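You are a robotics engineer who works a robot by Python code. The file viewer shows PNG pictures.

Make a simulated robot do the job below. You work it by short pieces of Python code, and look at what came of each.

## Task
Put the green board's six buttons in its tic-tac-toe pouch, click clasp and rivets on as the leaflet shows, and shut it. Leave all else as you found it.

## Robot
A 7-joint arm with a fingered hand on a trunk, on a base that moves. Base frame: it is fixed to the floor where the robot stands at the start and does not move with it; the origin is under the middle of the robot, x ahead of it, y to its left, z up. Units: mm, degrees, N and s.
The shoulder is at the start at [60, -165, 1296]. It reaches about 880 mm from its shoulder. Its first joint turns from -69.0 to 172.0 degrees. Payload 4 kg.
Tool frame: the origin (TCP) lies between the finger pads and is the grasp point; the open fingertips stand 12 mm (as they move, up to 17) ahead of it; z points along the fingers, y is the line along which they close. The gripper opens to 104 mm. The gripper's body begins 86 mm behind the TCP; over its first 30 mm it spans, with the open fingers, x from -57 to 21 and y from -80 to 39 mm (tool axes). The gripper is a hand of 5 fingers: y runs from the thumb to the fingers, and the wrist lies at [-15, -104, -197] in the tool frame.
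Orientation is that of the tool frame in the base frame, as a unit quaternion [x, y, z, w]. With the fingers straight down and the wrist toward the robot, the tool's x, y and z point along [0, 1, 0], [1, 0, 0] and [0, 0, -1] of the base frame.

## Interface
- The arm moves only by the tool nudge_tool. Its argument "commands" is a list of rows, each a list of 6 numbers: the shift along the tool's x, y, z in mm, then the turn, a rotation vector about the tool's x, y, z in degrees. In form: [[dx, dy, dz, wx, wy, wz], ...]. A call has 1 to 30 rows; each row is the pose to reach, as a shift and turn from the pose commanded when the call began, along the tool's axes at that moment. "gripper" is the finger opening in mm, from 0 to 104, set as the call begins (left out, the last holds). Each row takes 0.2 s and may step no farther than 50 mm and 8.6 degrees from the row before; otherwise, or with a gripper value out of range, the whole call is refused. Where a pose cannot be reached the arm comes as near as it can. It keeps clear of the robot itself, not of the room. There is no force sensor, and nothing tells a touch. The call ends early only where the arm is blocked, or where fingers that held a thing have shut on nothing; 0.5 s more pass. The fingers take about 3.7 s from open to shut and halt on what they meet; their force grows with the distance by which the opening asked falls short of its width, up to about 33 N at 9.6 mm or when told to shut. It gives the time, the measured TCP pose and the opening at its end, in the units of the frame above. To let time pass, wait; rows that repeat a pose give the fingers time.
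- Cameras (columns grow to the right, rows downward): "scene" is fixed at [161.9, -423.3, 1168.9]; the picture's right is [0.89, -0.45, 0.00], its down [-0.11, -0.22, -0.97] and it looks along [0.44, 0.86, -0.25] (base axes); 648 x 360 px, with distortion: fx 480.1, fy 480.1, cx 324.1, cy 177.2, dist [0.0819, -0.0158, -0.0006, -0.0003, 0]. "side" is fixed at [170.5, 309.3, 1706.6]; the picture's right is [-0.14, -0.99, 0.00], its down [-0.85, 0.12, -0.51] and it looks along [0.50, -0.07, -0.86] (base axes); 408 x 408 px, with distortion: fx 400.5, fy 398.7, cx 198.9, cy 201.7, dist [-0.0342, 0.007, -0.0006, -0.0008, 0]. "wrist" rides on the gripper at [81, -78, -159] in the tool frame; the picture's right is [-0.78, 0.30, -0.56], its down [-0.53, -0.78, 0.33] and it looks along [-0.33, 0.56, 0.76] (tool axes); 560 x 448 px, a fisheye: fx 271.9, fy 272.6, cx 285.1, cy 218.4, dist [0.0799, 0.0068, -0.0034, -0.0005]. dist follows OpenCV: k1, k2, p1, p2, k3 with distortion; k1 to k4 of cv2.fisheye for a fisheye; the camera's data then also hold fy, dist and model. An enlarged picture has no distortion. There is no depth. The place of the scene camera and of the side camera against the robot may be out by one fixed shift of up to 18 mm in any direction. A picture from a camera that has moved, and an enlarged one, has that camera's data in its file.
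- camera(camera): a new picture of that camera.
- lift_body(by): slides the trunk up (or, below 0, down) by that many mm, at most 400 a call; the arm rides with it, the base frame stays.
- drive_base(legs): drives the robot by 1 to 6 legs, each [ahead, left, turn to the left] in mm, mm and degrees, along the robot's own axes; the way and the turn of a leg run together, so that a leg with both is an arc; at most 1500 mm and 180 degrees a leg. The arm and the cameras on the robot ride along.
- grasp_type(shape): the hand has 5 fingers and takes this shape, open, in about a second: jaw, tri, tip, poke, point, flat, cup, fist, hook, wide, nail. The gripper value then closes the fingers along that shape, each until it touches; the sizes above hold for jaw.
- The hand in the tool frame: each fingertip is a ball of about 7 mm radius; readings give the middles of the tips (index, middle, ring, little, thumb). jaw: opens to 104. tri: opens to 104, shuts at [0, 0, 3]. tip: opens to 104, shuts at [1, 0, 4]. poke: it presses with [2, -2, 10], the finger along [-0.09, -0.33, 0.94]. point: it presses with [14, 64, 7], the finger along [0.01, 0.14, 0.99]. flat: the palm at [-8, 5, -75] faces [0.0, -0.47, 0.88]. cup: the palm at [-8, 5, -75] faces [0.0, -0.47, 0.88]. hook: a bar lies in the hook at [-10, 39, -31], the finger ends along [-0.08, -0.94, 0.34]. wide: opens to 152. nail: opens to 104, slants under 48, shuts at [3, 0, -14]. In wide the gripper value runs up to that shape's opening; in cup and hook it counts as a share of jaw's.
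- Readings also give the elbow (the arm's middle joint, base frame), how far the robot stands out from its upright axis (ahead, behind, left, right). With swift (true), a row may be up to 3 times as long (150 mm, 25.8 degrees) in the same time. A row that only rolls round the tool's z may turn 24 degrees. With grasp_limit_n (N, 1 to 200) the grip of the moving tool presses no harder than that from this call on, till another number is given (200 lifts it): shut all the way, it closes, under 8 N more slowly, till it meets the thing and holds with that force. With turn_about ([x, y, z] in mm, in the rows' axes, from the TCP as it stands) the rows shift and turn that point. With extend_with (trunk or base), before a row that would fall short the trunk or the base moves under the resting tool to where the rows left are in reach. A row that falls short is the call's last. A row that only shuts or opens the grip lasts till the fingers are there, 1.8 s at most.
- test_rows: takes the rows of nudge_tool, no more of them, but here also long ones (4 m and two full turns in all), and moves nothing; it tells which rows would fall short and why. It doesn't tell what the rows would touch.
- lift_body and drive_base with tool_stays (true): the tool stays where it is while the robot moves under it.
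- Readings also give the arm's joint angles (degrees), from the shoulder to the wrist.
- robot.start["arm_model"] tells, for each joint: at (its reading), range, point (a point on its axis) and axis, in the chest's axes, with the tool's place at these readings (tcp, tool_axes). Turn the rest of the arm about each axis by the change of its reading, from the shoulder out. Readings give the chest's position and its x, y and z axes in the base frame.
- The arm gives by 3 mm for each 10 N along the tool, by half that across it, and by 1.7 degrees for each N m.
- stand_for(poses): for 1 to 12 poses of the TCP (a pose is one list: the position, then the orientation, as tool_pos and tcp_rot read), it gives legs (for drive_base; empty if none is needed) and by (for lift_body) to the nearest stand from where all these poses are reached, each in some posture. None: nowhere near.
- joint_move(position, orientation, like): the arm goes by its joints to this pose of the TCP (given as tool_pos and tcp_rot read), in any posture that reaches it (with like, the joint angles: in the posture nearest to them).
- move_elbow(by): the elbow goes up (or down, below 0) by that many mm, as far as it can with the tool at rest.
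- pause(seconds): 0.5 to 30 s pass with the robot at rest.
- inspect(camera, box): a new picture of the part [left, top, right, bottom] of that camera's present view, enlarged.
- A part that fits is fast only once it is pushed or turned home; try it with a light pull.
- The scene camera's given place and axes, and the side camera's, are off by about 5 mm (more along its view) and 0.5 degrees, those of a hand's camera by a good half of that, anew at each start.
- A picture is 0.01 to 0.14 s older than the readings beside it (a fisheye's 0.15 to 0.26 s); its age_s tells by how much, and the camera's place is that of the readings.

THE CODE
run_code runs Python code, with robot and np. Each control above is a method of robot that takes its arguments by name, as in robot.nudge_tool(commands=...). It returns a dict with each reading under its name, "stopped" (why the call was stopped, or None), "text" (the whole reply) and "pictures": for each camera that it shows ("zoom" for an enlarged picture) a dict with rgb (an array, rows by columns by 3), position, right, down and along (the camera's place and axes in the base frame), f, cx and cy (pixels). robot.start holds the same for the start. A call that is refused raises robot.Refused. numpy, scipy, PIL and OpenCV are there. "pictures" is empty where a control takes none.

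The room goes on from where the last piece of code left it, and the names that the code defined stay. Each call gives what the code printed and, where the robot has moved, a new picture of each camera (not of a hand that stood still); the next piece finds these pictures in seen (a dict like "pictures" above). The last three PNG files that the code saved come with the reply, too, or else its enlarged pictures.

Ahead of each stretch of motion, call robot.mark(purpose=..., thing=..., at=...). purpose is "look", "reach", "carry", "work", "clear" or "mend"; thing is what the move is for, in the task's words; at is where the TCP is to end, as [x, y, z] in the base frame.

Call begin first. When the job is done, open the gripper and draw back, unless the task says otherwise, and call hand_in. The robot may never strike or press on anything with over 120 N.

Request:
begin()

```text
The code runs in /workdir/runs/start0.
clock: 0.0
tool_pos: [264.0, 169.2, 961.6]
tcp_rot: [0.707, 0.707, 0.0, 0.0]
grip_width: 103.8
shape: jaw
fingertips: [[6.4, 57.5, 1.6], [-10.6, 59.0, 4.2], [-27.9, 58.8, 0.5], [-43.2, 57.3, -18.7], [0.4, -59.1, 2.4]]
joint angles: [6.2, -8.5, -74.2, 120.9, 144.5, 114.9, -125.3]
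elbow: [101.9, -94.7, 961.4]
trunk travel left (down, up): [-791.0, 119.0]
robot x, y, heading: [-1.3, 1.1, -0.3]
stands out: [340.0, 240.0, 240.0, 240.0]
chest position: [0.4, -0.6, 1295.7]
chest axes: [[1.0, 0.0, -0.0007], [0.0, 1.0, 0.0003], [0.0007, -0.0003, 1.0]]
at 0 s; pictures: scene, wrist, side
```

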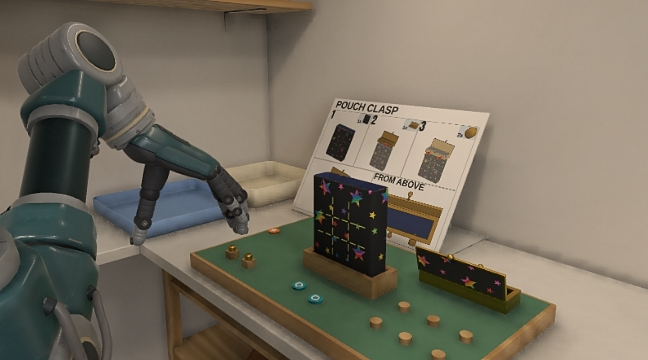

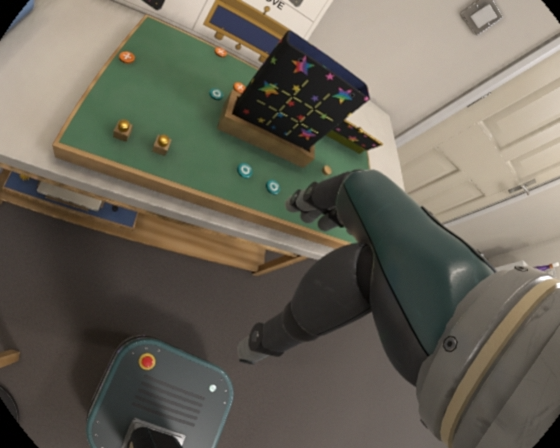

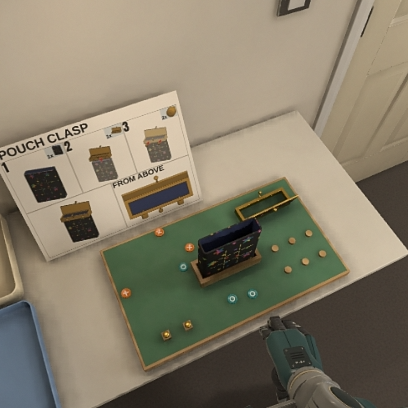

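```python
from PIL import Image
import cv2, json
def save(p,name):
    Image.fromarray(p['rgb']).save(name)
print(robot.start.keys())
print(robot.start['arm_model'])
for k,v in robot.start['pictures'].items():
    print(k,{a:b for a,b in v.items() if a!='rgb'})
r=robot.inspect(camera='side',box=[0,85,210,265]); z1=r['pictures']['zoom']; save(z1,'a.png'); print(r['text'], z1['rgb'].shape)
r=robot.inspect(camera='scene',box=[290,90,500,260]); z2=r['pictures']['zoom']; save(z2,'b.png')
r=robot.inspect(camera='side',box=[95,165,360,380]); z3=r['pictures']['zoom']; save(z3,'c.png')
print({a:b for a,b in z3.items() if a!='rgb'})
```

```text
dict_keys(['stopped', 'text', 'clock', 'tool_pos', 'tcp_rot', 'grip_width', 'shape', 'fingertips', 'joint angles', 'elbow', 'trunk travel left (down, up)', 'robot x, y, heading', 'stands out', 'chest position', 'chest axes', 'pictures', 'arm_model'])
{'at': [6.24, -8.5, -74.16, 120.92, 144.48, 114.95, -125.27], 'range': [[-66.0, 170.0], [-23.0, 147.0], [-147.0, 147.0], [2.0, 144.0], [-164.0, 164.0], [-115.0, 115.0], [-172.0, 172.0]], 'point': [[59.0, -94.7, 0.0], [59.0, -164.7, 0.0], [70.1, -149.6, -100.3], [100.9, -95.5, -330.8], [122.2, -7.3, -279.2], [157.9, 153.8, -137.4], [191.0, 153.8, -181.3]], 'axis': [[0.0, -1.0, 0.0003], [-0.994, 0.0, -0.1094], [0.1082, 0.1476, -0.9831], [0.9607, -0.27, 0.0652], [0.1638, 0.7404, 0.6519], [-0.6516, 0.5774, -0.492], [0.6025, -0.0003, -0.7982]], 'slides': [False, False, False, False, False, False, False], 'tcp': [262.5, 168.7, -334.5], 'tool_axes': [[0.0001, 1.0, -0.0003], [1.0, -0.0001, 0.0008], [0.0008, -0.0003, -1.0]]}
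scene {'position': array([ 161.9, -423.3, 1168.9]), 'right': array([ 0.8923, -0.4514,  0.    ]), 'down': array([-0.113 , -0.2233, -0.9682]), 'along': array([ 0.4371,  0.8639, -0.2503]), 'f': 480.1, 'cx': 324.1, 'cy': 177.2, 'fy': 480.1, 'dist': array([ 0.0819, -0.0158, -0.0006, -0.0003,  0.    ]), 'model': 'radial', 'age_s': 0.031}
wrist {'position': array([ 185.6,  249. , 1119.9]), 'right': array([ 0.2966, -0.7762,  0.5564]), 'down': array([-0.7771, -0.5348, -0.3318]), 'along': array([ 0.5551, -0.334 , -0.7618]), 'f': 271.9, 'cx': 285.1, 'cy': 218.4, 'fy': 272.6, 'dist': array([ 0.0799,  0.0068, -0.0034, -0.0005]), 'model': 'fisheye', 'age_s': 0.207}
side {'position': array([ 170.5,  309.3, 1706.6]), 'right': array([-0.1423, -0.9898,  0.    ]), 'down': array([-0.8519,  0.1225, -0.5092]), 'along': array([ 0.504 , -0.0725, -0.8606]), 'f': 400.5, 'cx': 198.9, 'cy': 201.7, 'fy': 398.7, 'dist': array([-0.0342,  0.007 , -0.0006, -0.0008,  0.    ]), 'model': 'radial', 'age_s': 0.049}
1.93 times; it has an f, cx and cy of its own (408, 408, 3)
{'position': array([ 170.5,  309.3, 1706.6]), 'right': array([-0.1423, -0.9898,  0.    ]), 'down': array([-0.8519,  0.1225, -0.5092]), 'along': array([ 0.504 , -0.0725, -0.8606]), 'f': 609.5, 'cx': 159.4, 'cy': 94.0, 'age_s': 0.049}
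at 0 s; pictures: a.png, b.png, c.png
```

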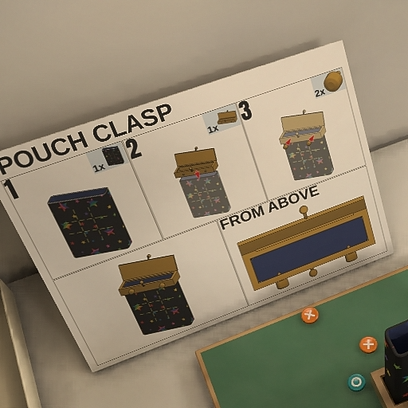

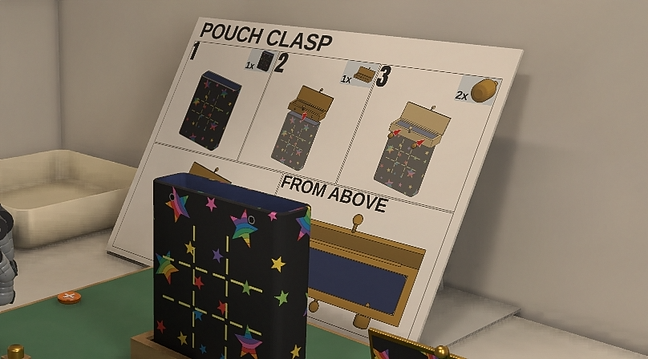

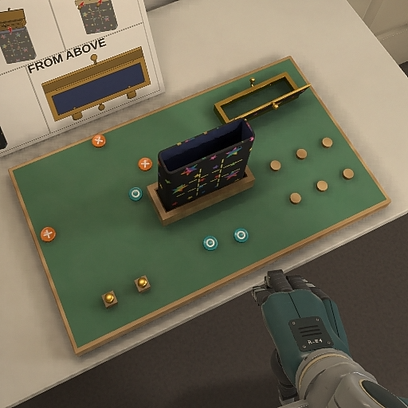

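```python
def zoom(cam,box,name=None,scale=2):
    r=robot.inspect(camera=cam,box=box); z=r['pictures']['zoom']
    if name:
        im=Image.fromarray(z['rgb']); 
        if scale!=1: im=im.resize((im.width*scale,im.height*scale),Image.LANCZOS)
        im.save(name)
    return z
za=zoom('scene',[360,110,480,190],'a.png')
zb=zoom('side',[115,160,200,230],'b.png')
zc=zoom('side',[75,115,185,195],'c.png')
```

```text
at 0 s; pictures: a.png, b.png, c.png
```

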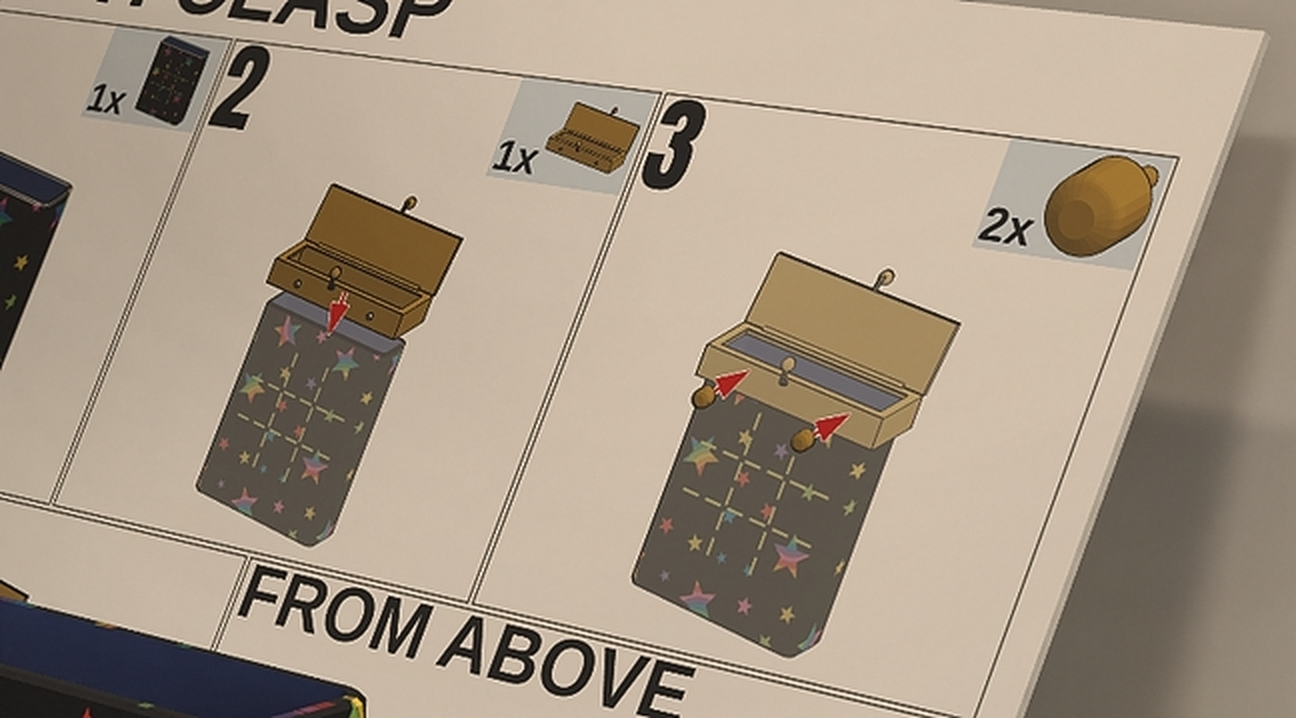

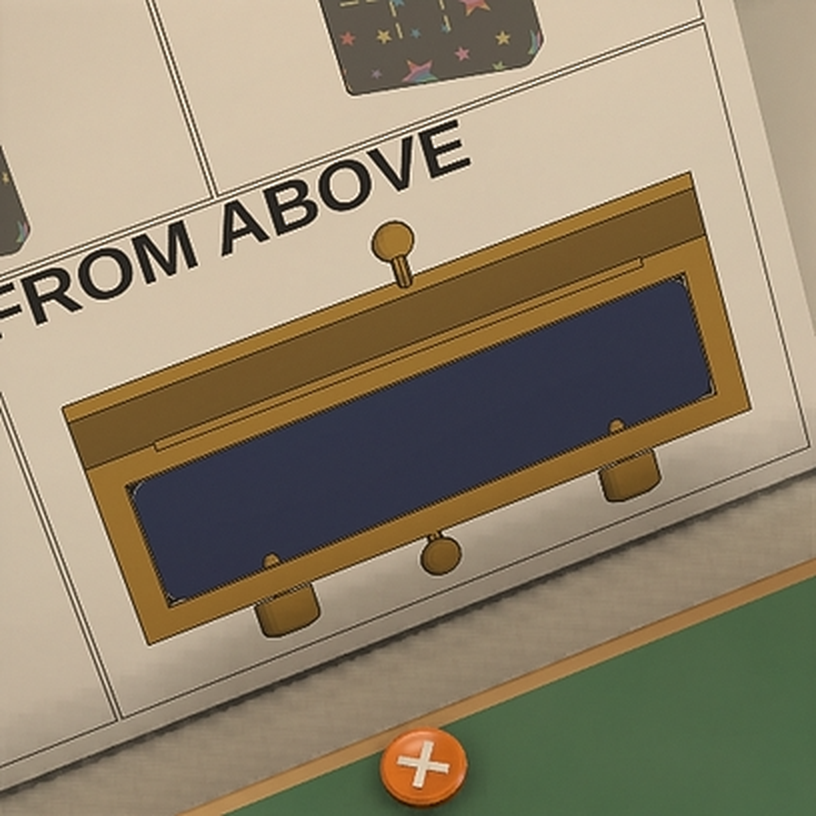

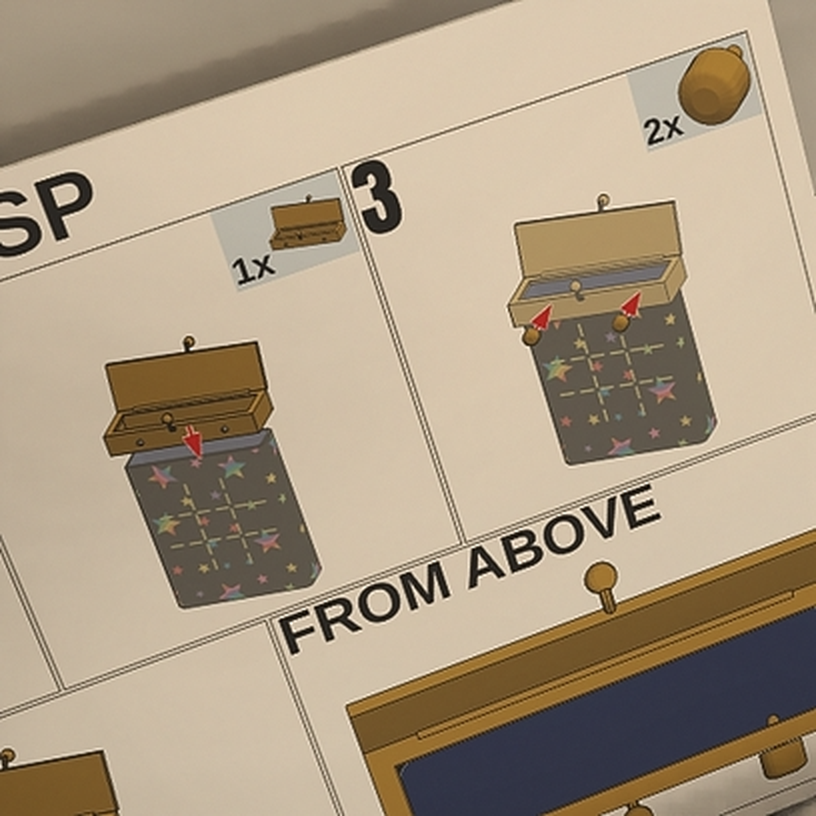

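```python
zd=zoom('scene',[405,240,535,320],'a.png')
ze=zoom('side',[228,170,308,240],'b.png')
zf=zoom('scene',[205,225,295,280],'c.png')
```

```text
at 0 s; pictures: a.png, b.png, c.png
```

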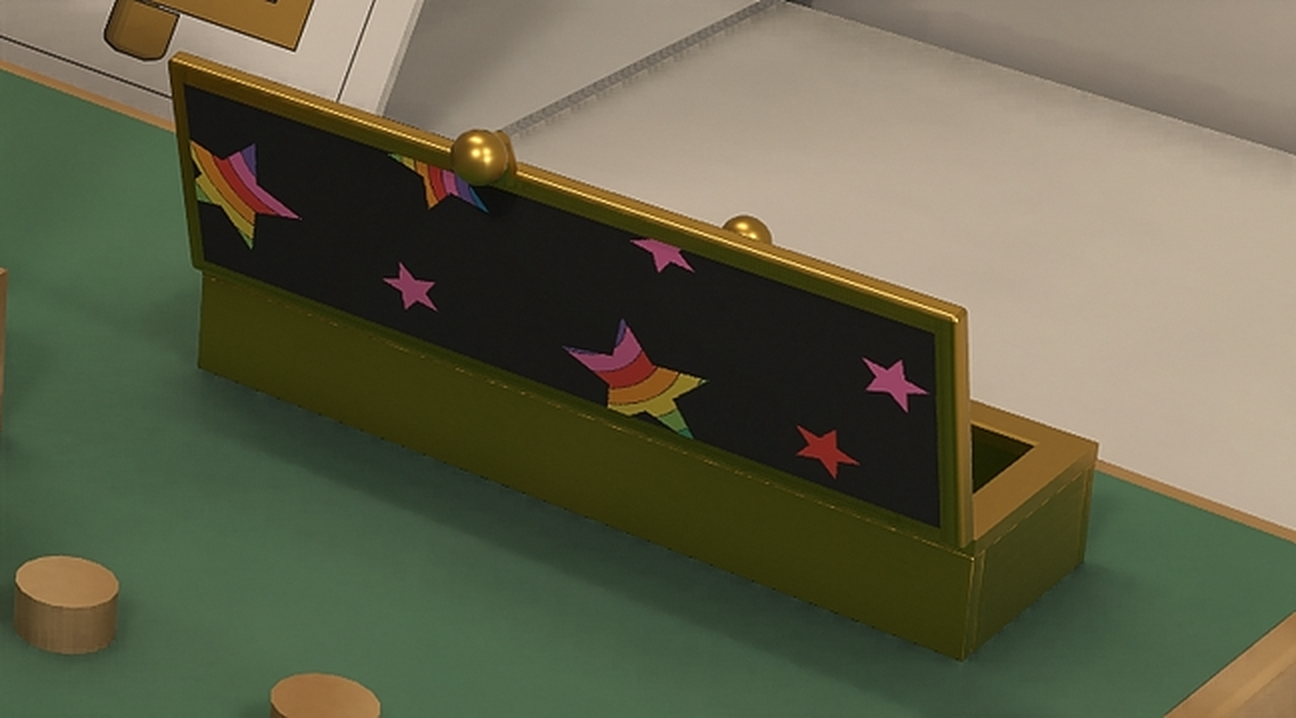

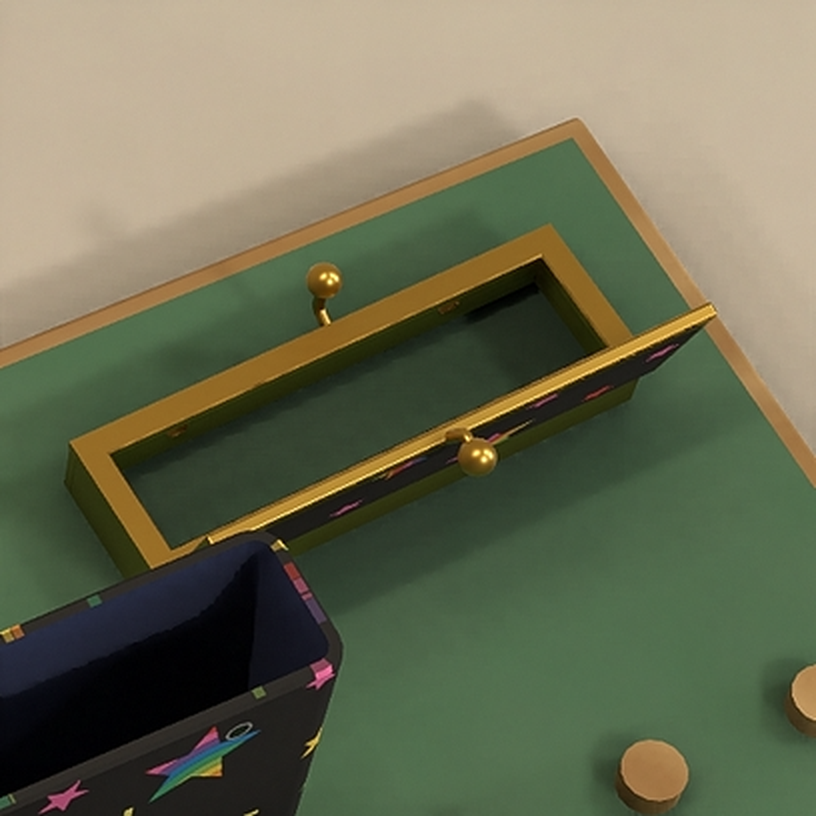

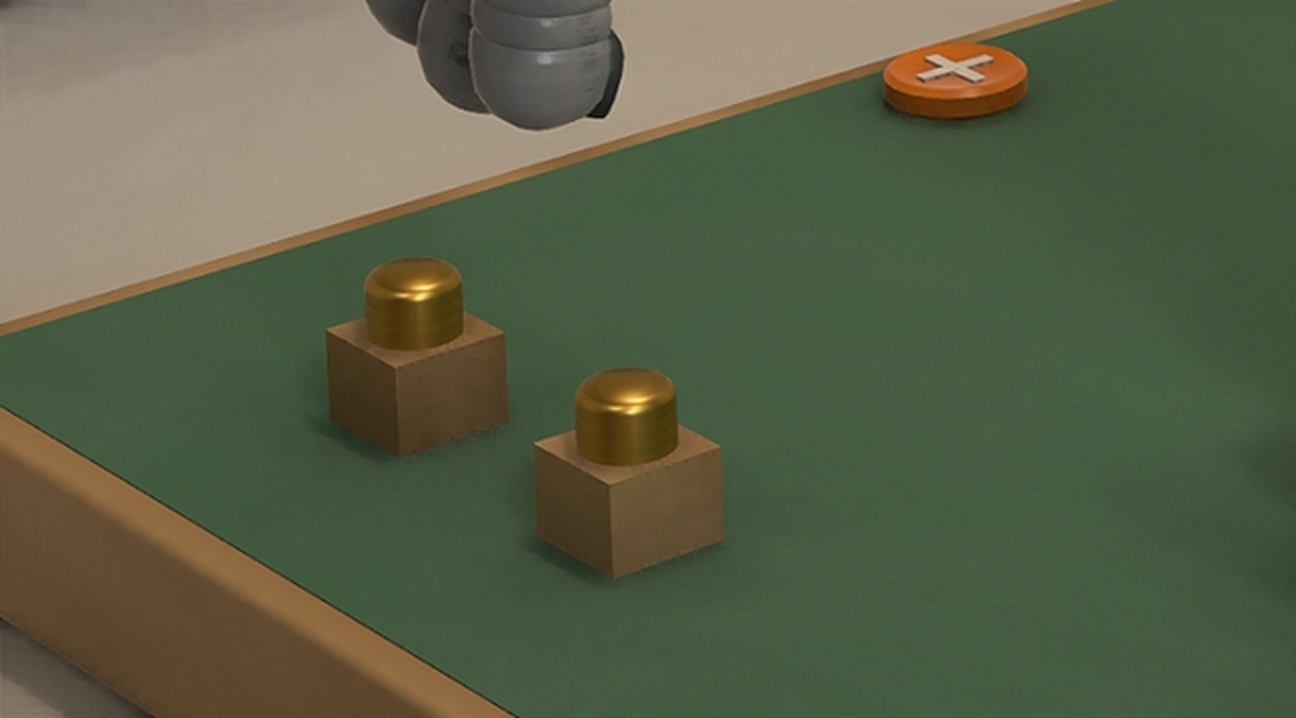

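```python
zg=zoom('scene',[280,160,420,310],'a.png')
zh=zoom('side',[175,205,275,305],'b.png')
zi=zoom('wrist',[200,20,390,200],'c.png')
```

```text
at 0 s; pictures: a.png, b.png, c.png
```

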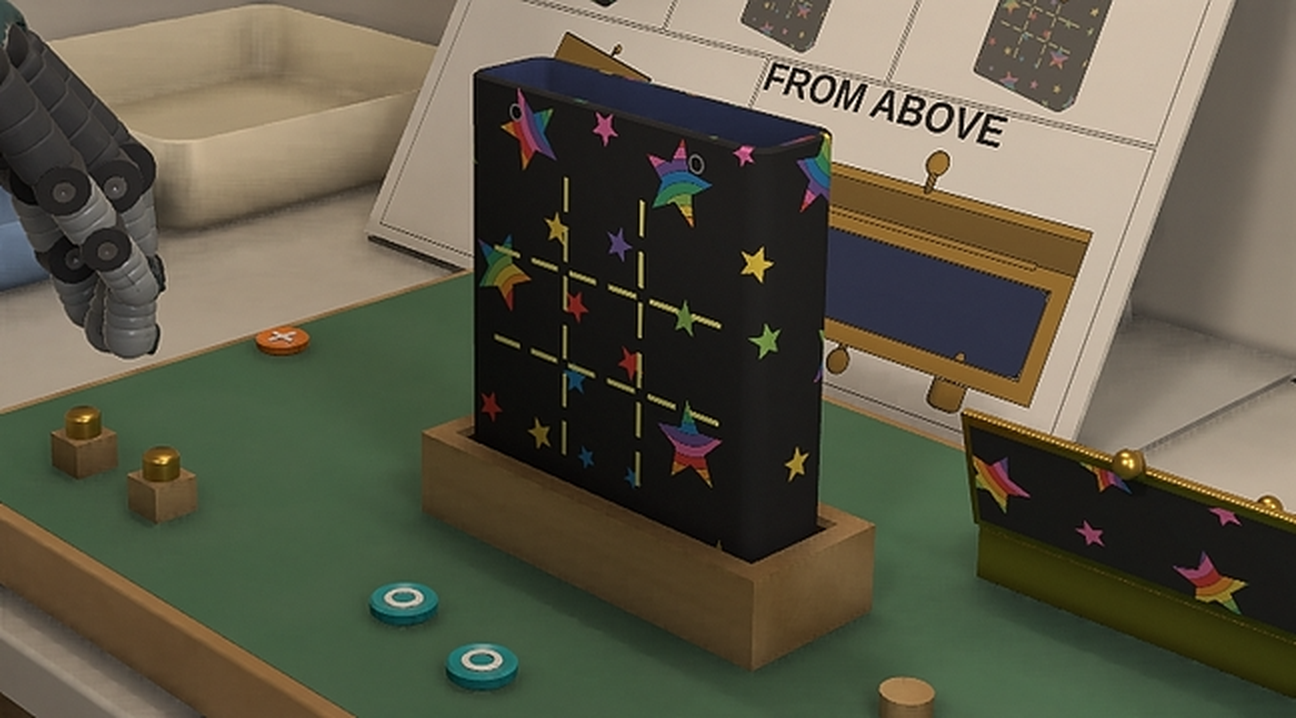

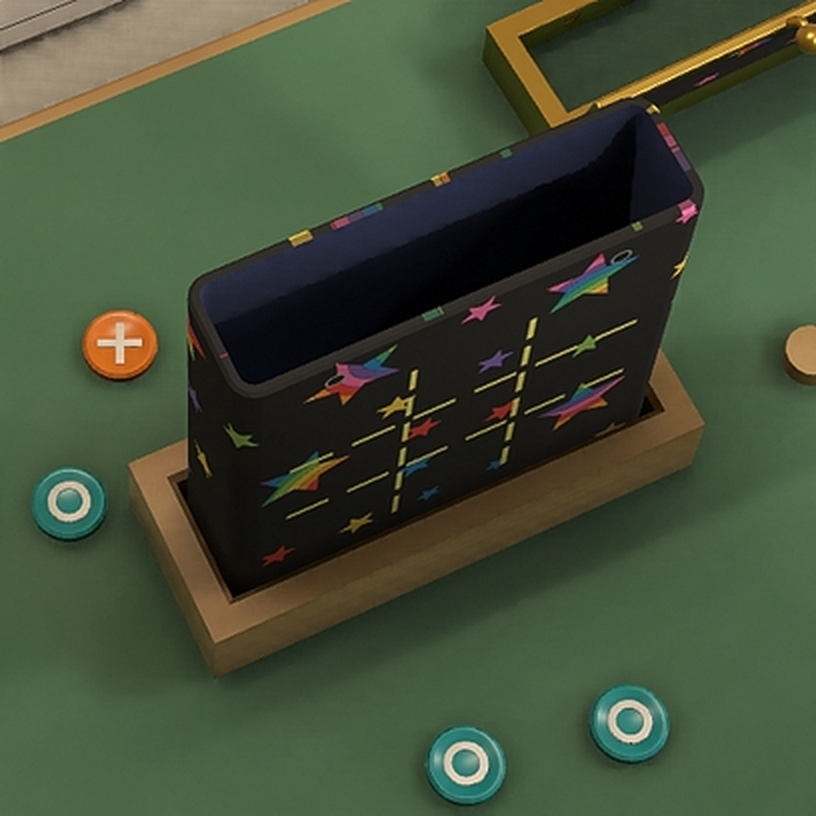

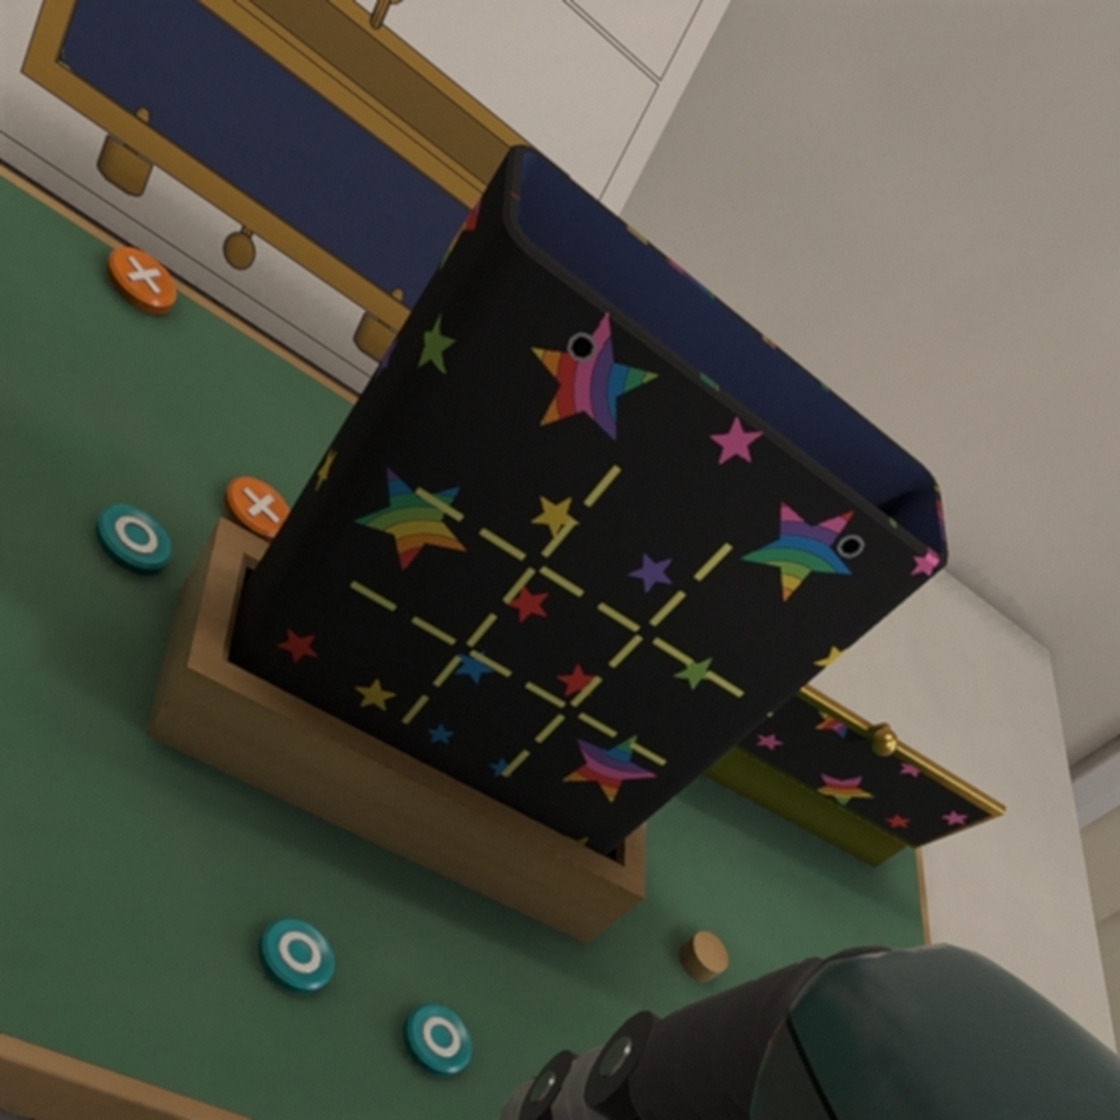

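```python
from scipy.spatial.transform import Rotation as Rot
from scipy.optimize import least_squares
np.set_printoptions(precision=2,suppress=True,linewidth=160)
print({a:b for a,b in zi.items() if a!='rgb'})
def camR(p):
    R=np.array([p['right'],p['down'],p['along']]).T
    U,_,Vt=np.linalg.svd(R); return U@Vt
def ray(p,uv,s=2):
    u=(uv[0]+.5)/s-.5; v=(uv[1]+.5)/s-.5
    d=camR(p)@np.array([(u-p['cx'])/p['f'],(v-p['cy'])/p.get('fy',p['f']),1]); return np.array(p['position'],float),d/np.linalg.norm(d)
def tri(rays):
    A=np.zeros((3,3));b=np.zeros(3)
    for o,d in rays:
        M=np.eye(3)-np.outer(d,d);A+=M;b+=M@o
    x=np.linalg.solve(A,b)
    return x,[float(np.round(np.linalg.norm(np.cross(x-o,d)),1)) for o,d in rays]
OBS=[] # (cam, pic, toolpose, name, uv, scale)
T0=(np.array(robot.start['tool_pos']),Rot.from_quat(robot.start['tcp_rot']).as_matrix())
def add(cam,pic,d,T=None,s=2):
    for k,uv in d.items(): OBS.append((cam,pic,T,k,uv,s))
add('scene',zg,dict(eL=(516,112),eR=(696,163),t1=(404,597),t2=(482,659),o1=(282,336),hFL=(422,431),hFR=(752,575),hFRb=(751,670),hFLb=(423,510),pink=(604,128),purple=(619,244),red=(576,306),red2=(490,405)))
add('side',zh,dict(eL=(335,380),eR=(622,258),t1=(466,763),t2=(630,721),hFL=(213,645),hFR=(704,425),hBL=(129,464),pink=(481,310),purple=(493,361),red=(424,427),red2=(277,555),t3=(69,502),o2=(120,343),hFLb=(216,679)))
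add('wrist',zi,dict(eL=(581,346),eR=(850,545),t1=(299,952),t2=(440,1037),hFL=(187,665),hFR=(645,895),hBL=(220,517),pink=(736,441),purple=(652,572),red=(529,604),red2=(298,646),t3=(135,535),o2=(260,505),o3=(143,277),hFRb=(588,942),hFLb=(149,733),lidball=(883,741)),T0)
add('side',zb,dict(o3=(423,764)))
add('side',ze,dict(lidball=(477,457),frball=(324,280),cFR=(550,224)))
add('scene',zd,dict(lidball=(479,157),frball=(746,241),cFR=(1098,443)))
for n in sorted(set(o[3] for o in OBS)):
    rs=[ray(o[1],o[4],o[5]) for o in OBS if o[3]==n]
    if len(rs)>1: print(n,*tri(rs))
zj=zoom('side',[110,275,210,375],'a.png')
zk=zoom('wrist',[40,10,200,170],'b.png')
zl=zoom('side',[262,205,362,305],'c.png')
```

```text
{'position': array([ 185.6,  249. , 1119.9]), 'right': array([ 0.3 , -0.78,  0.56]), 'down': array([-0.78, -0.53, -0.33]), 'along': array([ 0.56, -0.33, -0.76]), 'f': 667.1, 'cx': 248.4, 'cy': 596.0, 'age_s': 0.207}
cFR [695.71  15.7  837.85] [2.9, 2.9]
eL [486.65 232.41 970.96] [3.6, 5.3, 5.2]
eR [509.43 155.   970.94] [3.2, 5.4, 5.1]
frball [680.78  79.33 849.64] [3.1, 3.1]
hBL [510.63 282.03 860.71] [2.9, 2.9]
hFL [465.72 265.37 848.94] [4.0, 5.6, 4.6]
hFLb [465.61 264.6  819.34] [3.8, 5.6, 4.7]
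hFR [509.31 117.05 850.24] [2.7, 5.2, 4.2]
hFRb [514.39 118.24 817.25] [0.7, 0.7]
lidball [608.88  67.51 886.86] [5.3, 5.3, 2.7]
o2 [558.56 278.88 835.69] [3.0, 3.0]
o3 [609.22 346.41 834.7 ] [2.9, 2.9]
pink [498.7  193.44 973.98] [3.3, 5.1, 5.1]
purple [500.78 186.88 936.58] [3.2, 5.2, 4.7]
red [495.3  204.86 910.69] [3.0, 5.1, 4.8]
red2 [483.1  245.2  863.01] [3.4, 5.2, 4.6]
t1 [430.17 199.37 823.07] [3.1, 4.9, 3.8]
t2 [435.25 151.45 823.01] [2.7, 4.7, 3.4]
t3 [511.37 299.46 836.19] [2.9, 2.9]
at 0 s; pictures: a.png, b.png, c.png
```

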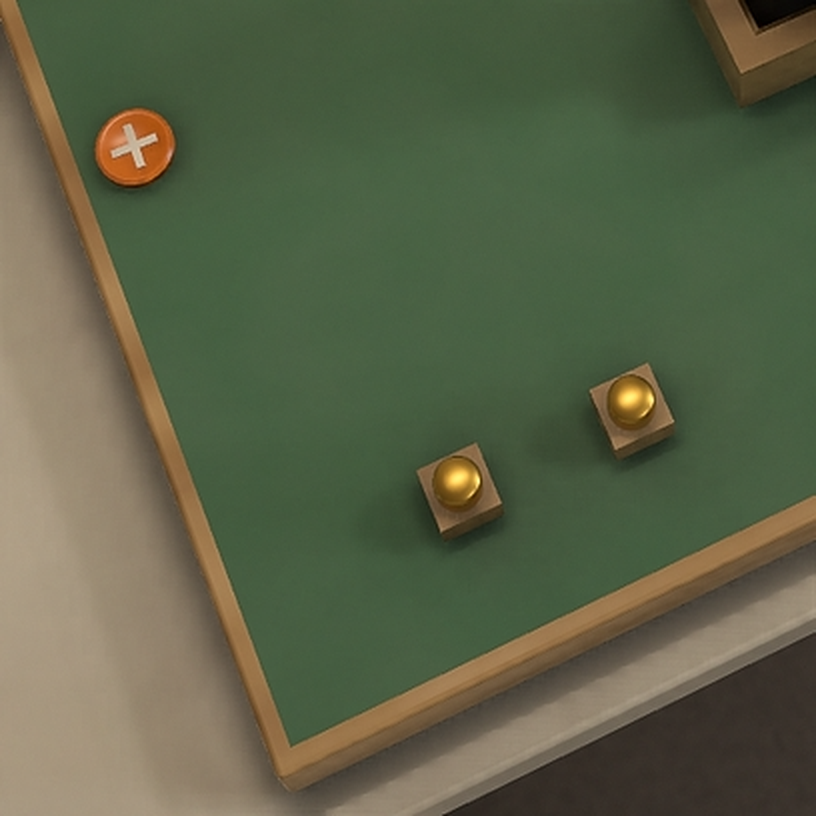

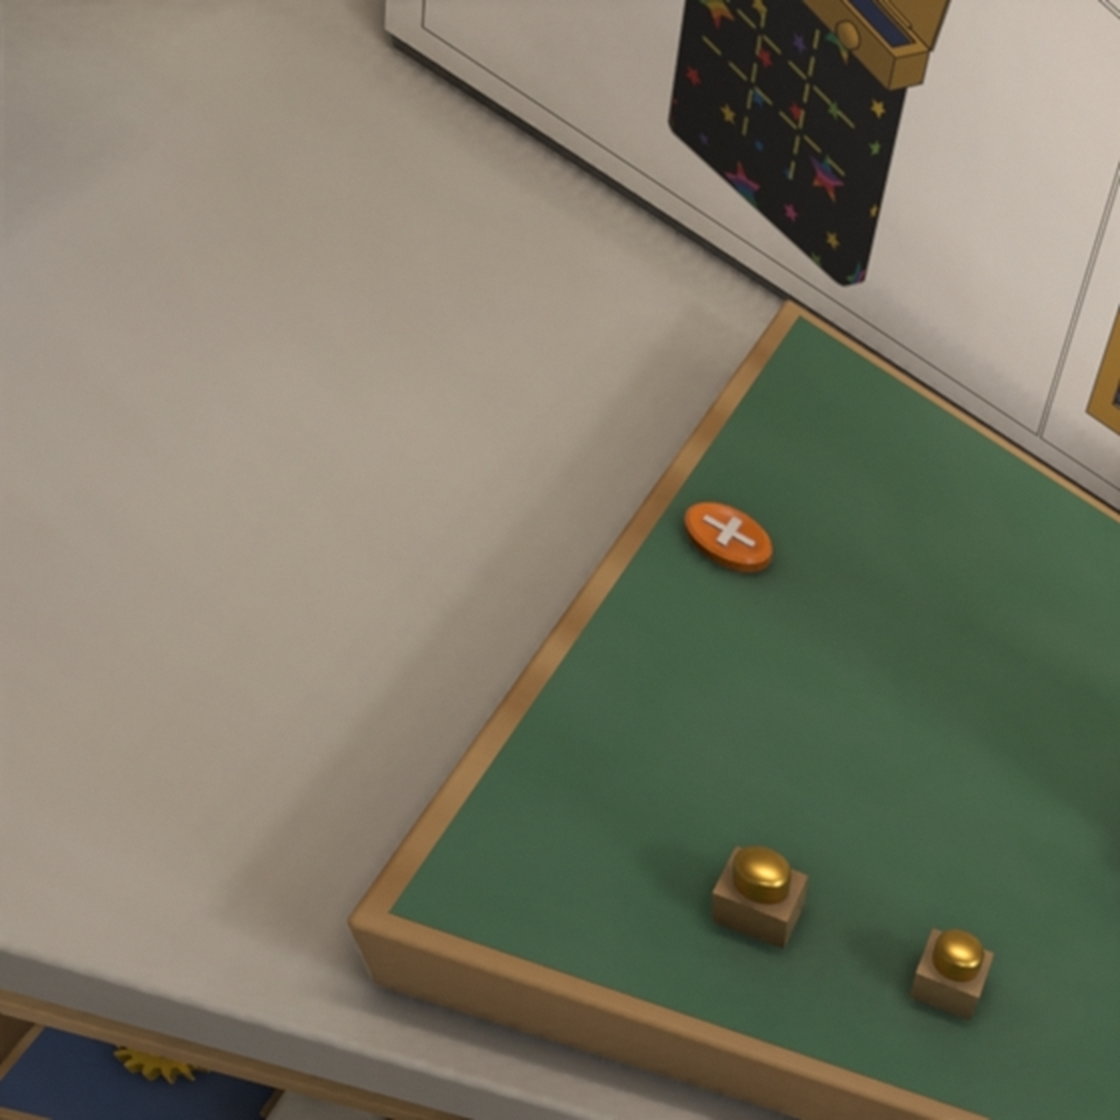

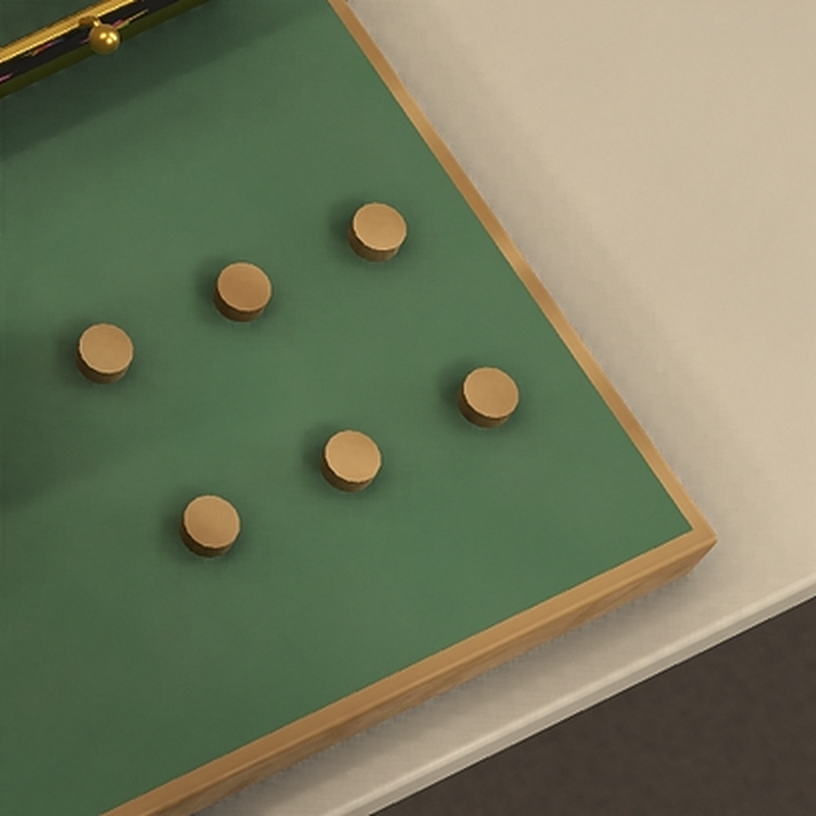

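```python
add('side',zj,dict(o1=(134,145),gFL=(292,747),b1FL=(440,530),b1FR=(502,503),b1BL=(416,470),b1BR=(477,444),b2FL=(616,447),b2FR=(676,421),b2BL=(589,389),b2BR=(648,363)))
add('wrist',zk,dict(o1=(729,530),gFL=(389,912),b1FL=(712,895),b1FR=(788,923),b1BR=(808,875),b2FL=(916,973),b2FR=(980,997),b2BR=(994,952),b2BL=(933,928)),T0)
add('scene',zf,dict(o1=(955,67),b1FL=(327,330),b1FR=(396,367),b1BR=(505,334),b2FL=(534,442),b2FR=(611,484),b2BR=(721,446),b1FRb=(400,456),b2FRb=(614,578)))
add('side',zl,dict(p1=(106,350),p2=(244,287),p3=(379,227),p4=(212,521),p5=(353,457),p6=(490,393),gFR=(693,530)))
add('wrist',zi,dict(p1=(709,955)),T0)
zm=zoom('scene',[360,290,480,358],'a.png')
zn=zoom('scene',[470,270,570,340],'b.png')
zo=zoom('scene',[100,120,270,260],'c.png')
```

```text
at 0 s; pictures: a.png, b.png, c.png
```

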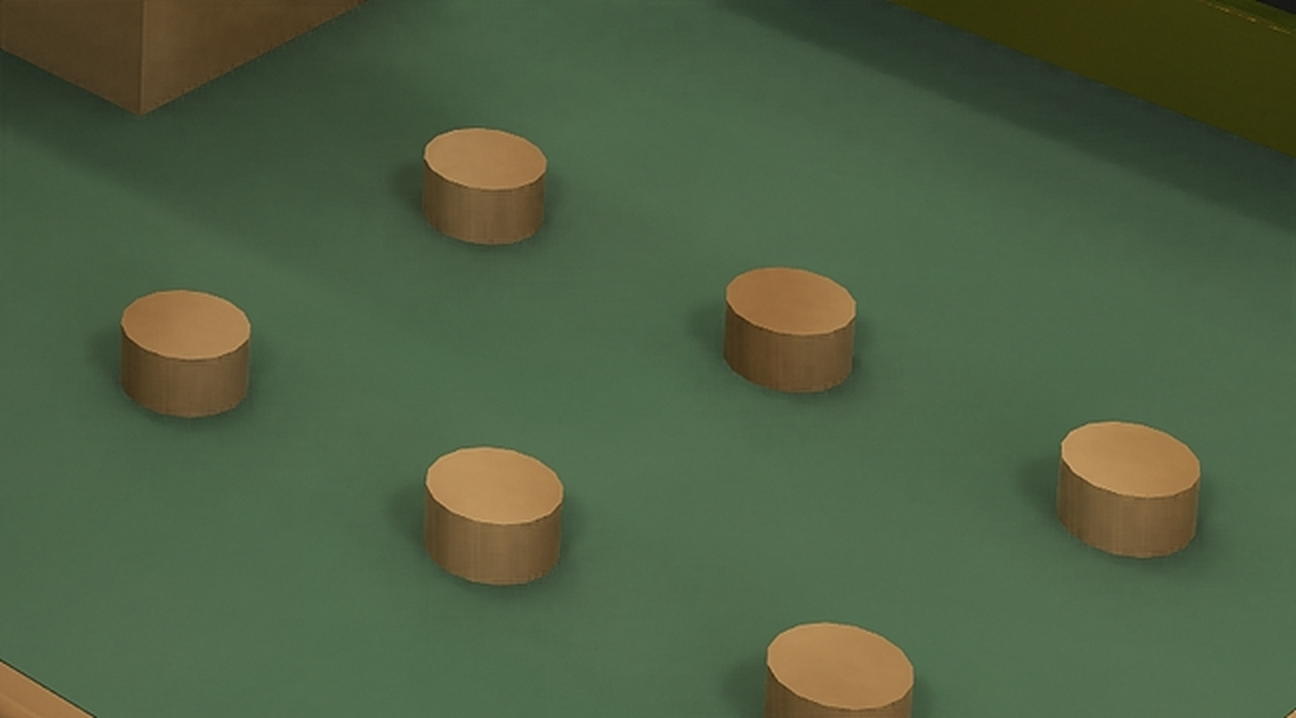

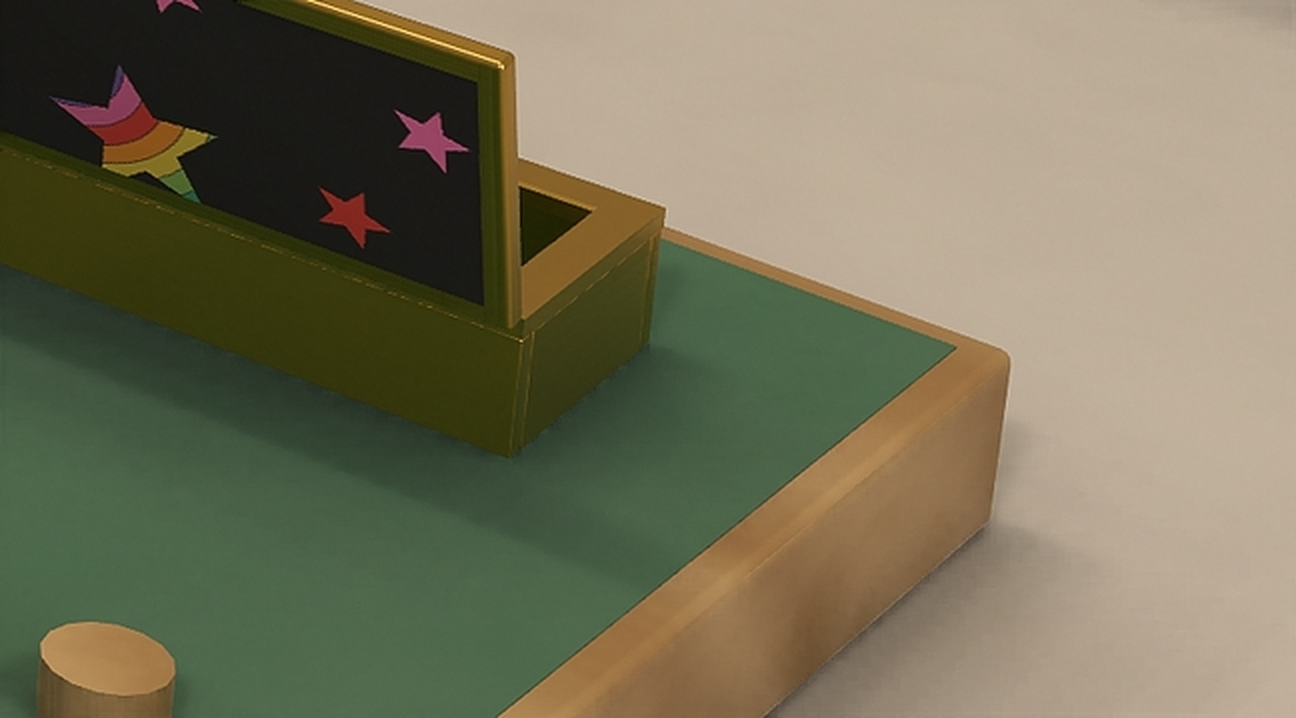

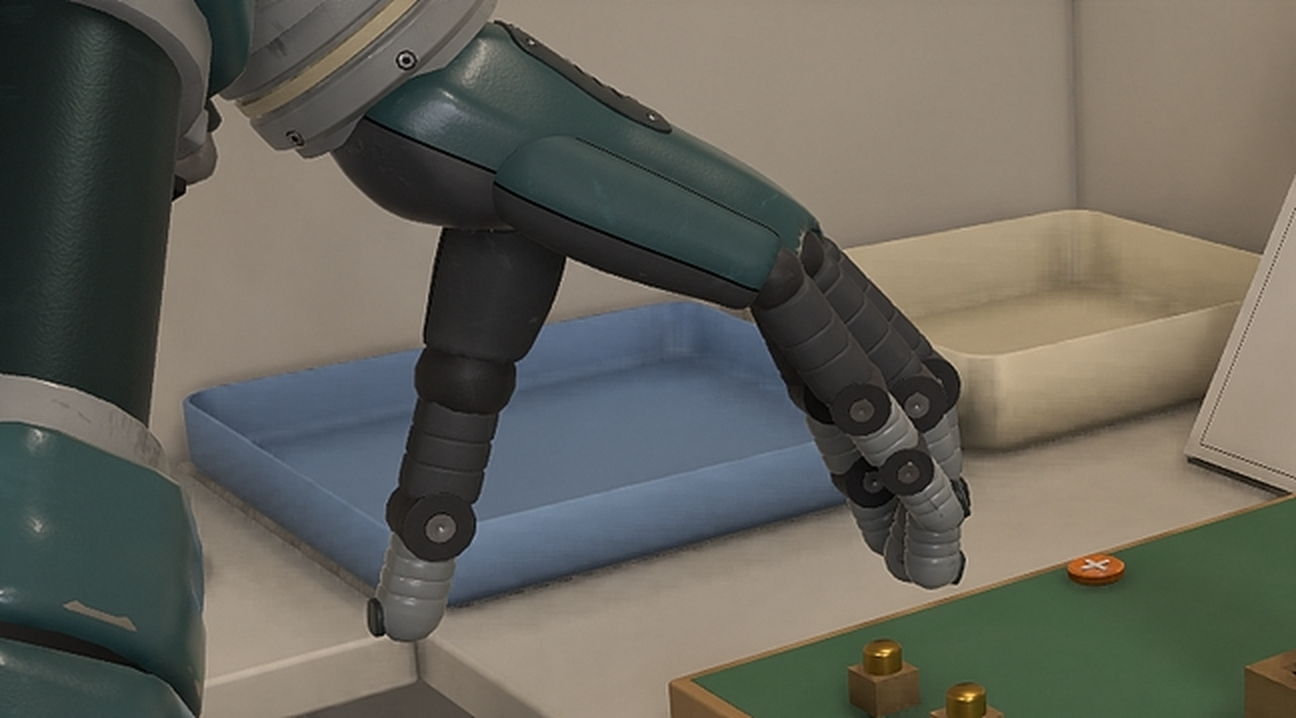

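```python
add('scene',zm,dict(p1=(485,158),p2=(791,301),p3=(1130,459),p4=(186,325),p5=(495,485),p6=(841,666),hFRb=(141,115)))
add('scene',zn,dict(gBR=(957,347),cFR=(665,208)))
add('side',ze,dict(gBR=(573,138)))
KNOWN={} # name -> (xyz, sigma)
ft=np.array(robot.start['fingertips'])
KNOWN['thumb0']=(T0[0]+T0[1]@ft[4],1.5); KNOWN['ring0']=(T0[0]+T0[1]@ft[2],1.5)
add('scene',zo,dict(thumb0=(412,612),ring0=(934,560)))
LEVEL=[['t1','t2','t3','o1','o2','o3'],['p1','p2','p3','p4','p5','p6'],['gFL','gBR','gFR','hFRb','hFLb','b1FRb','b2FRb'],['hFL','hFR','hBL'],['b1FL','b1FR','b1BL','b1BR','b2FL','b2FR','b2BL','b2BR'],['eL','eR']]
VERT=[('hFL','hFLb'),('hFR','hFRb'),('b1FR','b1FRb'),('b2FR','b2FRb')]
CAL={'scene':np.zeros(6),'side':np.zeros(6),'wrist':np.zeros(6)}
def campose(cam,pic,cal=None):
    c=(cal or CAL)[cam]; R=camR(pic); o=np.array(pic['position'],float)
    return o+R@c[:3], R@Rot.from_rotvec(np.radians(c[3:])).as_matrix()
def cray(cam,pic,uv,s=2):
    o,R=campose(cam,pic)
    u=(uv[0]+.5)/s-.5; v=(uv[1]+.5)/s-.5
    if 'dist' in pic:
        K=np.array([[pic['f'],0,pic['cx']],[0,pic['fy'],pic['cy']],[0,0,1]])
        pt=np.array([[[u,v]]],float)
        xy=(cv2.fisheye.undistortPoints(pt,K,np.array(pic['dist'],float)) if pic['model']=='fisheye' else cv2.undistortPoints(pt,K,np.array(pic['dist'],float)))[0,0]
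    else: xy=[(u-pic['cx'])/pic['f'],(v-pic['cy'])/pic['f']]
    d=R@np.array([xy[0],xy[1],1]); return o,d/np.linalg.norm(d)
def proj(cam,pic,X,s=2):
    o,R=campose(cam,pic); X=np.atleast_2d(np.array(X,float)); q=(X-o)@R
    if 'dist' in pic:
        K=np.array([[pic['f'],0,pic['cx']],[0,pic['fy'],pic['cy']],[0,0,1]])
        if pic['model']=='fisheye': uv=cv2.fisheye.projectPoints(q[:,None,:].copy(),np.zeros(3),np.zeros(3),K,np.array(pic['dist'],float))[0][:,0]
        else: uv=cv2.projectPoints(q.copy(),np.zeros(3),np.zeros(3),K,np.array(pic['dist'],float))[0][:,0]
    else: uv=q[:,:2]/q[:,2:]*pic['f']+[pic['cx'],pic['cy']]
    return (uv+.5)*s-.5
def onz(cam,pic,uv,z,s=2):
    o,d=cray(cam,pic,uv,s); return o+d*(z-o[2])/d[2]
PT={}
def BA(verbose=True):
    global CAL
    names=sorted(set(o[3] for o in OBS))
    for n in names:
        if n not in PT:
            rs=[cray(o[0],o[1],o[4],o[5]) for o in OBS if o[3]==n]
            PT[n]=KNOWN[n][0] if n in KNOWN else (tri(rs)[0] if len(rs)>1 else rs[0][0]+rs[0][1]*(825-rs[0][0][2])/rs[0][1][2])
    idx={n:i for i,n in enumerate(names)}; cams=['scene','side','wrist']
    O=np.array([o[1]['position'] for o in OBS],float); RR=np.array([camR(o[1]) for o in OBS]); ci=np.array([cams.index(o[0]) for o in OBS]); pi=np.array([idx[o[3]] for o in OBS])
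    D=np.array([camR(o[1]).T@ray(o[1],o[4],o[5])[1] for o in OBS])
    def f(x,full=False):
        C=x[:18].reshape(3,6); sh=x[18:21]; P=x[21:].reshape(-1,3)
        dR=Rot.from_rotvec(np.radians(C[:,3:])).as_matrix()
        o=O+np.einsum('nij,nj->ni',RR,C[ci,:3]); d=np.einsum('nij,njk,nk->ni',RR,dR[ci],D)
        e=np.cross(P[pi]-o,d)
        if full: return e
        r=[(e/0.35).ravel()]
        for k in (0,1):
            Rk=camR(robot.start['pictures'][cams[k]])
            r.append((C[k,:3]-Rk.T@sh)/np.array([3,3,5])); r.append(C[k,3:]/0.35)
        r.append(sh/9); r.append(C[2,:3]/np.array([1.7,1.7,3])); r.append(C[2,3:]/0.2)
        for n,(X,s) in KNOWN.items():
            if n in idx: r.append((P[idx[n]]-X)/s)
        for L in LEVEL:
            z=np.array([P[idx[n],2] for n in L if n in idx]); r.append((z-z.mean())/0.25)
        for a,b in VERT: r.append((P[idx[a],:2]-P[idx[b],:2])/0.4)
        return np.concatenate(r)
    x0=np.concatenate([CAL[c] for c in cams]+[np.zeros(3)]+[PT[n] for n in names])
    s=least_squares(f,x0,loss='soft_l1',f_scale=2)
    for k,c in enumerate(cams): CAL[c]=s.x[6*k:6*k+6]
    P=s.x[21:].reshape(-1,3); e=np.linalg.norm(f(s.x,True),axis=1)
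    cov=np.linalg.pinv(s.jac.T@s.jac); sd=np.sqrt(np.diag(cov))
    for n in names: PT[n]=P[idx[n]]
    print(CAL,'shift',s.x[18:21],'cost',s.cost, 'sd wrist',sd[12:18])
    if verbose:
        for n in names: print(n,PT[n],'sd',sd[21+3*idx[n]:24+3*idx[n]],'res',e[pi==idx[n]])
BA()
```

```text
{'scene': array([-5.18, -9.53,  5.09, -0.05, -0.34, -0.29]), 'side': array([-7.29,  0.38, -5.93,  0.28,  0.05,  0.  ]), 'wrist': array([ 0.43, -0.46, -0.89,  0.1 ,  0.1 ,  0.23])} shift [-2.02  7.63  6.48] cost 30.1609019424586 sd wrist [1.54 1.25 1.43 0.12 0.11 0.14]
b1BL [372.26 368.51 841.19] sd [1.45 2.2  1.51] res [0.]
b1BR [376.99 351.89 841.18] sd [1.42 2.14 1.5 ] res [0.34 0.36 0.18]
b1FL [355.87 363.52 841.06] sd [1.37 2.17 1.5 ] res [0.39 0.69 0.13]
b1FR [360.67 346.82 841.19] sd [1.36 2.11 1.5 ] res [0.15 0.22 0.13]
b1FRb [360.68 346.83 828.57] sd [1.38 2.14 1.55] res [0.03]
b2BL [386.61 320.73 841.17] sd [1.43 2.04 1.51] res [0.07 0.08]
b2BR [391.4  304.31 841.24] sd [1.42 2.   1.5 ] res [0.19 0.38 0.11]
b2FL [370.21 315.7  841.21] sd [1.36 2.02 1.5 ] res [0.43 0.24 0.18]
b2FR [375.05 299.04 841.27] sd [1.35 1.98 1.49] res [0.14 0.24 0.07]
b2FRb [374.95 299.01 828.52] sd [1.36 2.01 1.55] res [0.12]
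cFR [692.39  24.77 848.93] sd [2.84 2.31 1.58] res [0.   0.02 0.02]
eL [482.06 236.65 978.78] sd [1.64 1.89 1.22] res [0.08 0.08 0.06]
eR [504.68 160.2  978.85] sd [1.72 1.88 1.22] res [0.11 0.18 0.15]
frball [677.26  88.11 860.52] sd [2.73 2.2  1.56] res [0.05 0.05]
gBR [730.21   4.98 828.41] sd [3.08 2.42 1.58] res [0.29 0.19]
gFL [310.92 407.3  828.58] sd [1.32 2.32 1.56] res [0.09 0.1 ]
gFR [455.55 -76.54 828.56] sd [1.77 2.3  1.57] res [0.]
hBL [516.29 285.14 858.87] sd [1.96 2.07 1.47] res [0.17 0.26]
hFL [461.48 268.89 858.73] sd [1.66 1.97 1.45] res [0.41 0.74 0.05]
hFLb [461.69 268.5  828.73] sd [1.67 1.98 1.55] res [0.19 0.39 0.55]
hFR [505.27 122.53 859.23] sd [1.8  1.92 1.45] res [0.7  0.42 0.24]
hFRb [505.53 122.06 828.56] sd [1.81 1.93 1.55] res [0.1  0.43 0.49]
lidball [603.7   73.64 896.21] sd [2.28 2.09 1.4 ] res [0.34 0.26 0.13]
o1 [473.82 439.   833.21] sd [1.94 2.56 1.57] res [0.23 0.13 0.18 0.01]
o2 [565.32 281.87 833.08] sd [2.24 2.14 1.56] res [0.13 0.13]
o3 [616.32 350.19 832.99] sd [2.6  2.39 1.56] res [0.28 0.16]
p1 [532.13  79.98 835.74] sd [1.97 2.   1.53] res [0.18 0.63 0.42]
p2 [546.33  34.34 835.77] sd [2.06 2.09 1.54] res [0.05 0.05]
p3 [559.97 -11.38 835.76] sd [2.15 2.19 1.54] res [0.04 0.04]
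p4 [475.41  62.89 835.78] sd [1.71 1.96 1.53] res [0.17 0.15]
p5 [488.93  17.17 835.79] sd [1.79 2.05 1.53] res [0.05 0.08]
p6 [502.74 -28.48 835.7 ] sd [1.89 2.17 1.54] res [0.09 0.11]
pink [493.99 198.16 981.83] sd [1.68 1.87 1.23] res [0.33 0.19 0.23]
purple [496.07 191.67 945.  ] sd [1.71 1.88 1.26] res [0.04 0.2  0.18]
red [490.68 209.41 919.45] sd [1.71 1.89 1.3 ] res [0.28 0.32 0.07]
red2 [478.73 249.2  872.33] sd [1.71 1.95 1.42] res [0.12 0.2  0.16]
ring0 [322.7  141.4  961.27] sd [1.08 1.43 1.1 ] res [0.01]
t1 [426.37 203.89 833.04] sd [1.48 1.86 1.53] res [0.1  0.09 0.21]
t2 [431.46 156.65 833.02] sd [1.49 1.84 1.53] res [0.12 0.18 0.34]
t3 [517.84 302.86 833.05] sd [2.01 2.13 1.56] res [0.06 0.08]
thumb0 [204.81 169.3  958.36] sd [1.03 1.46 1.12] res [0.05]
at 0 s; pictures: none, as the robot has not moved
```

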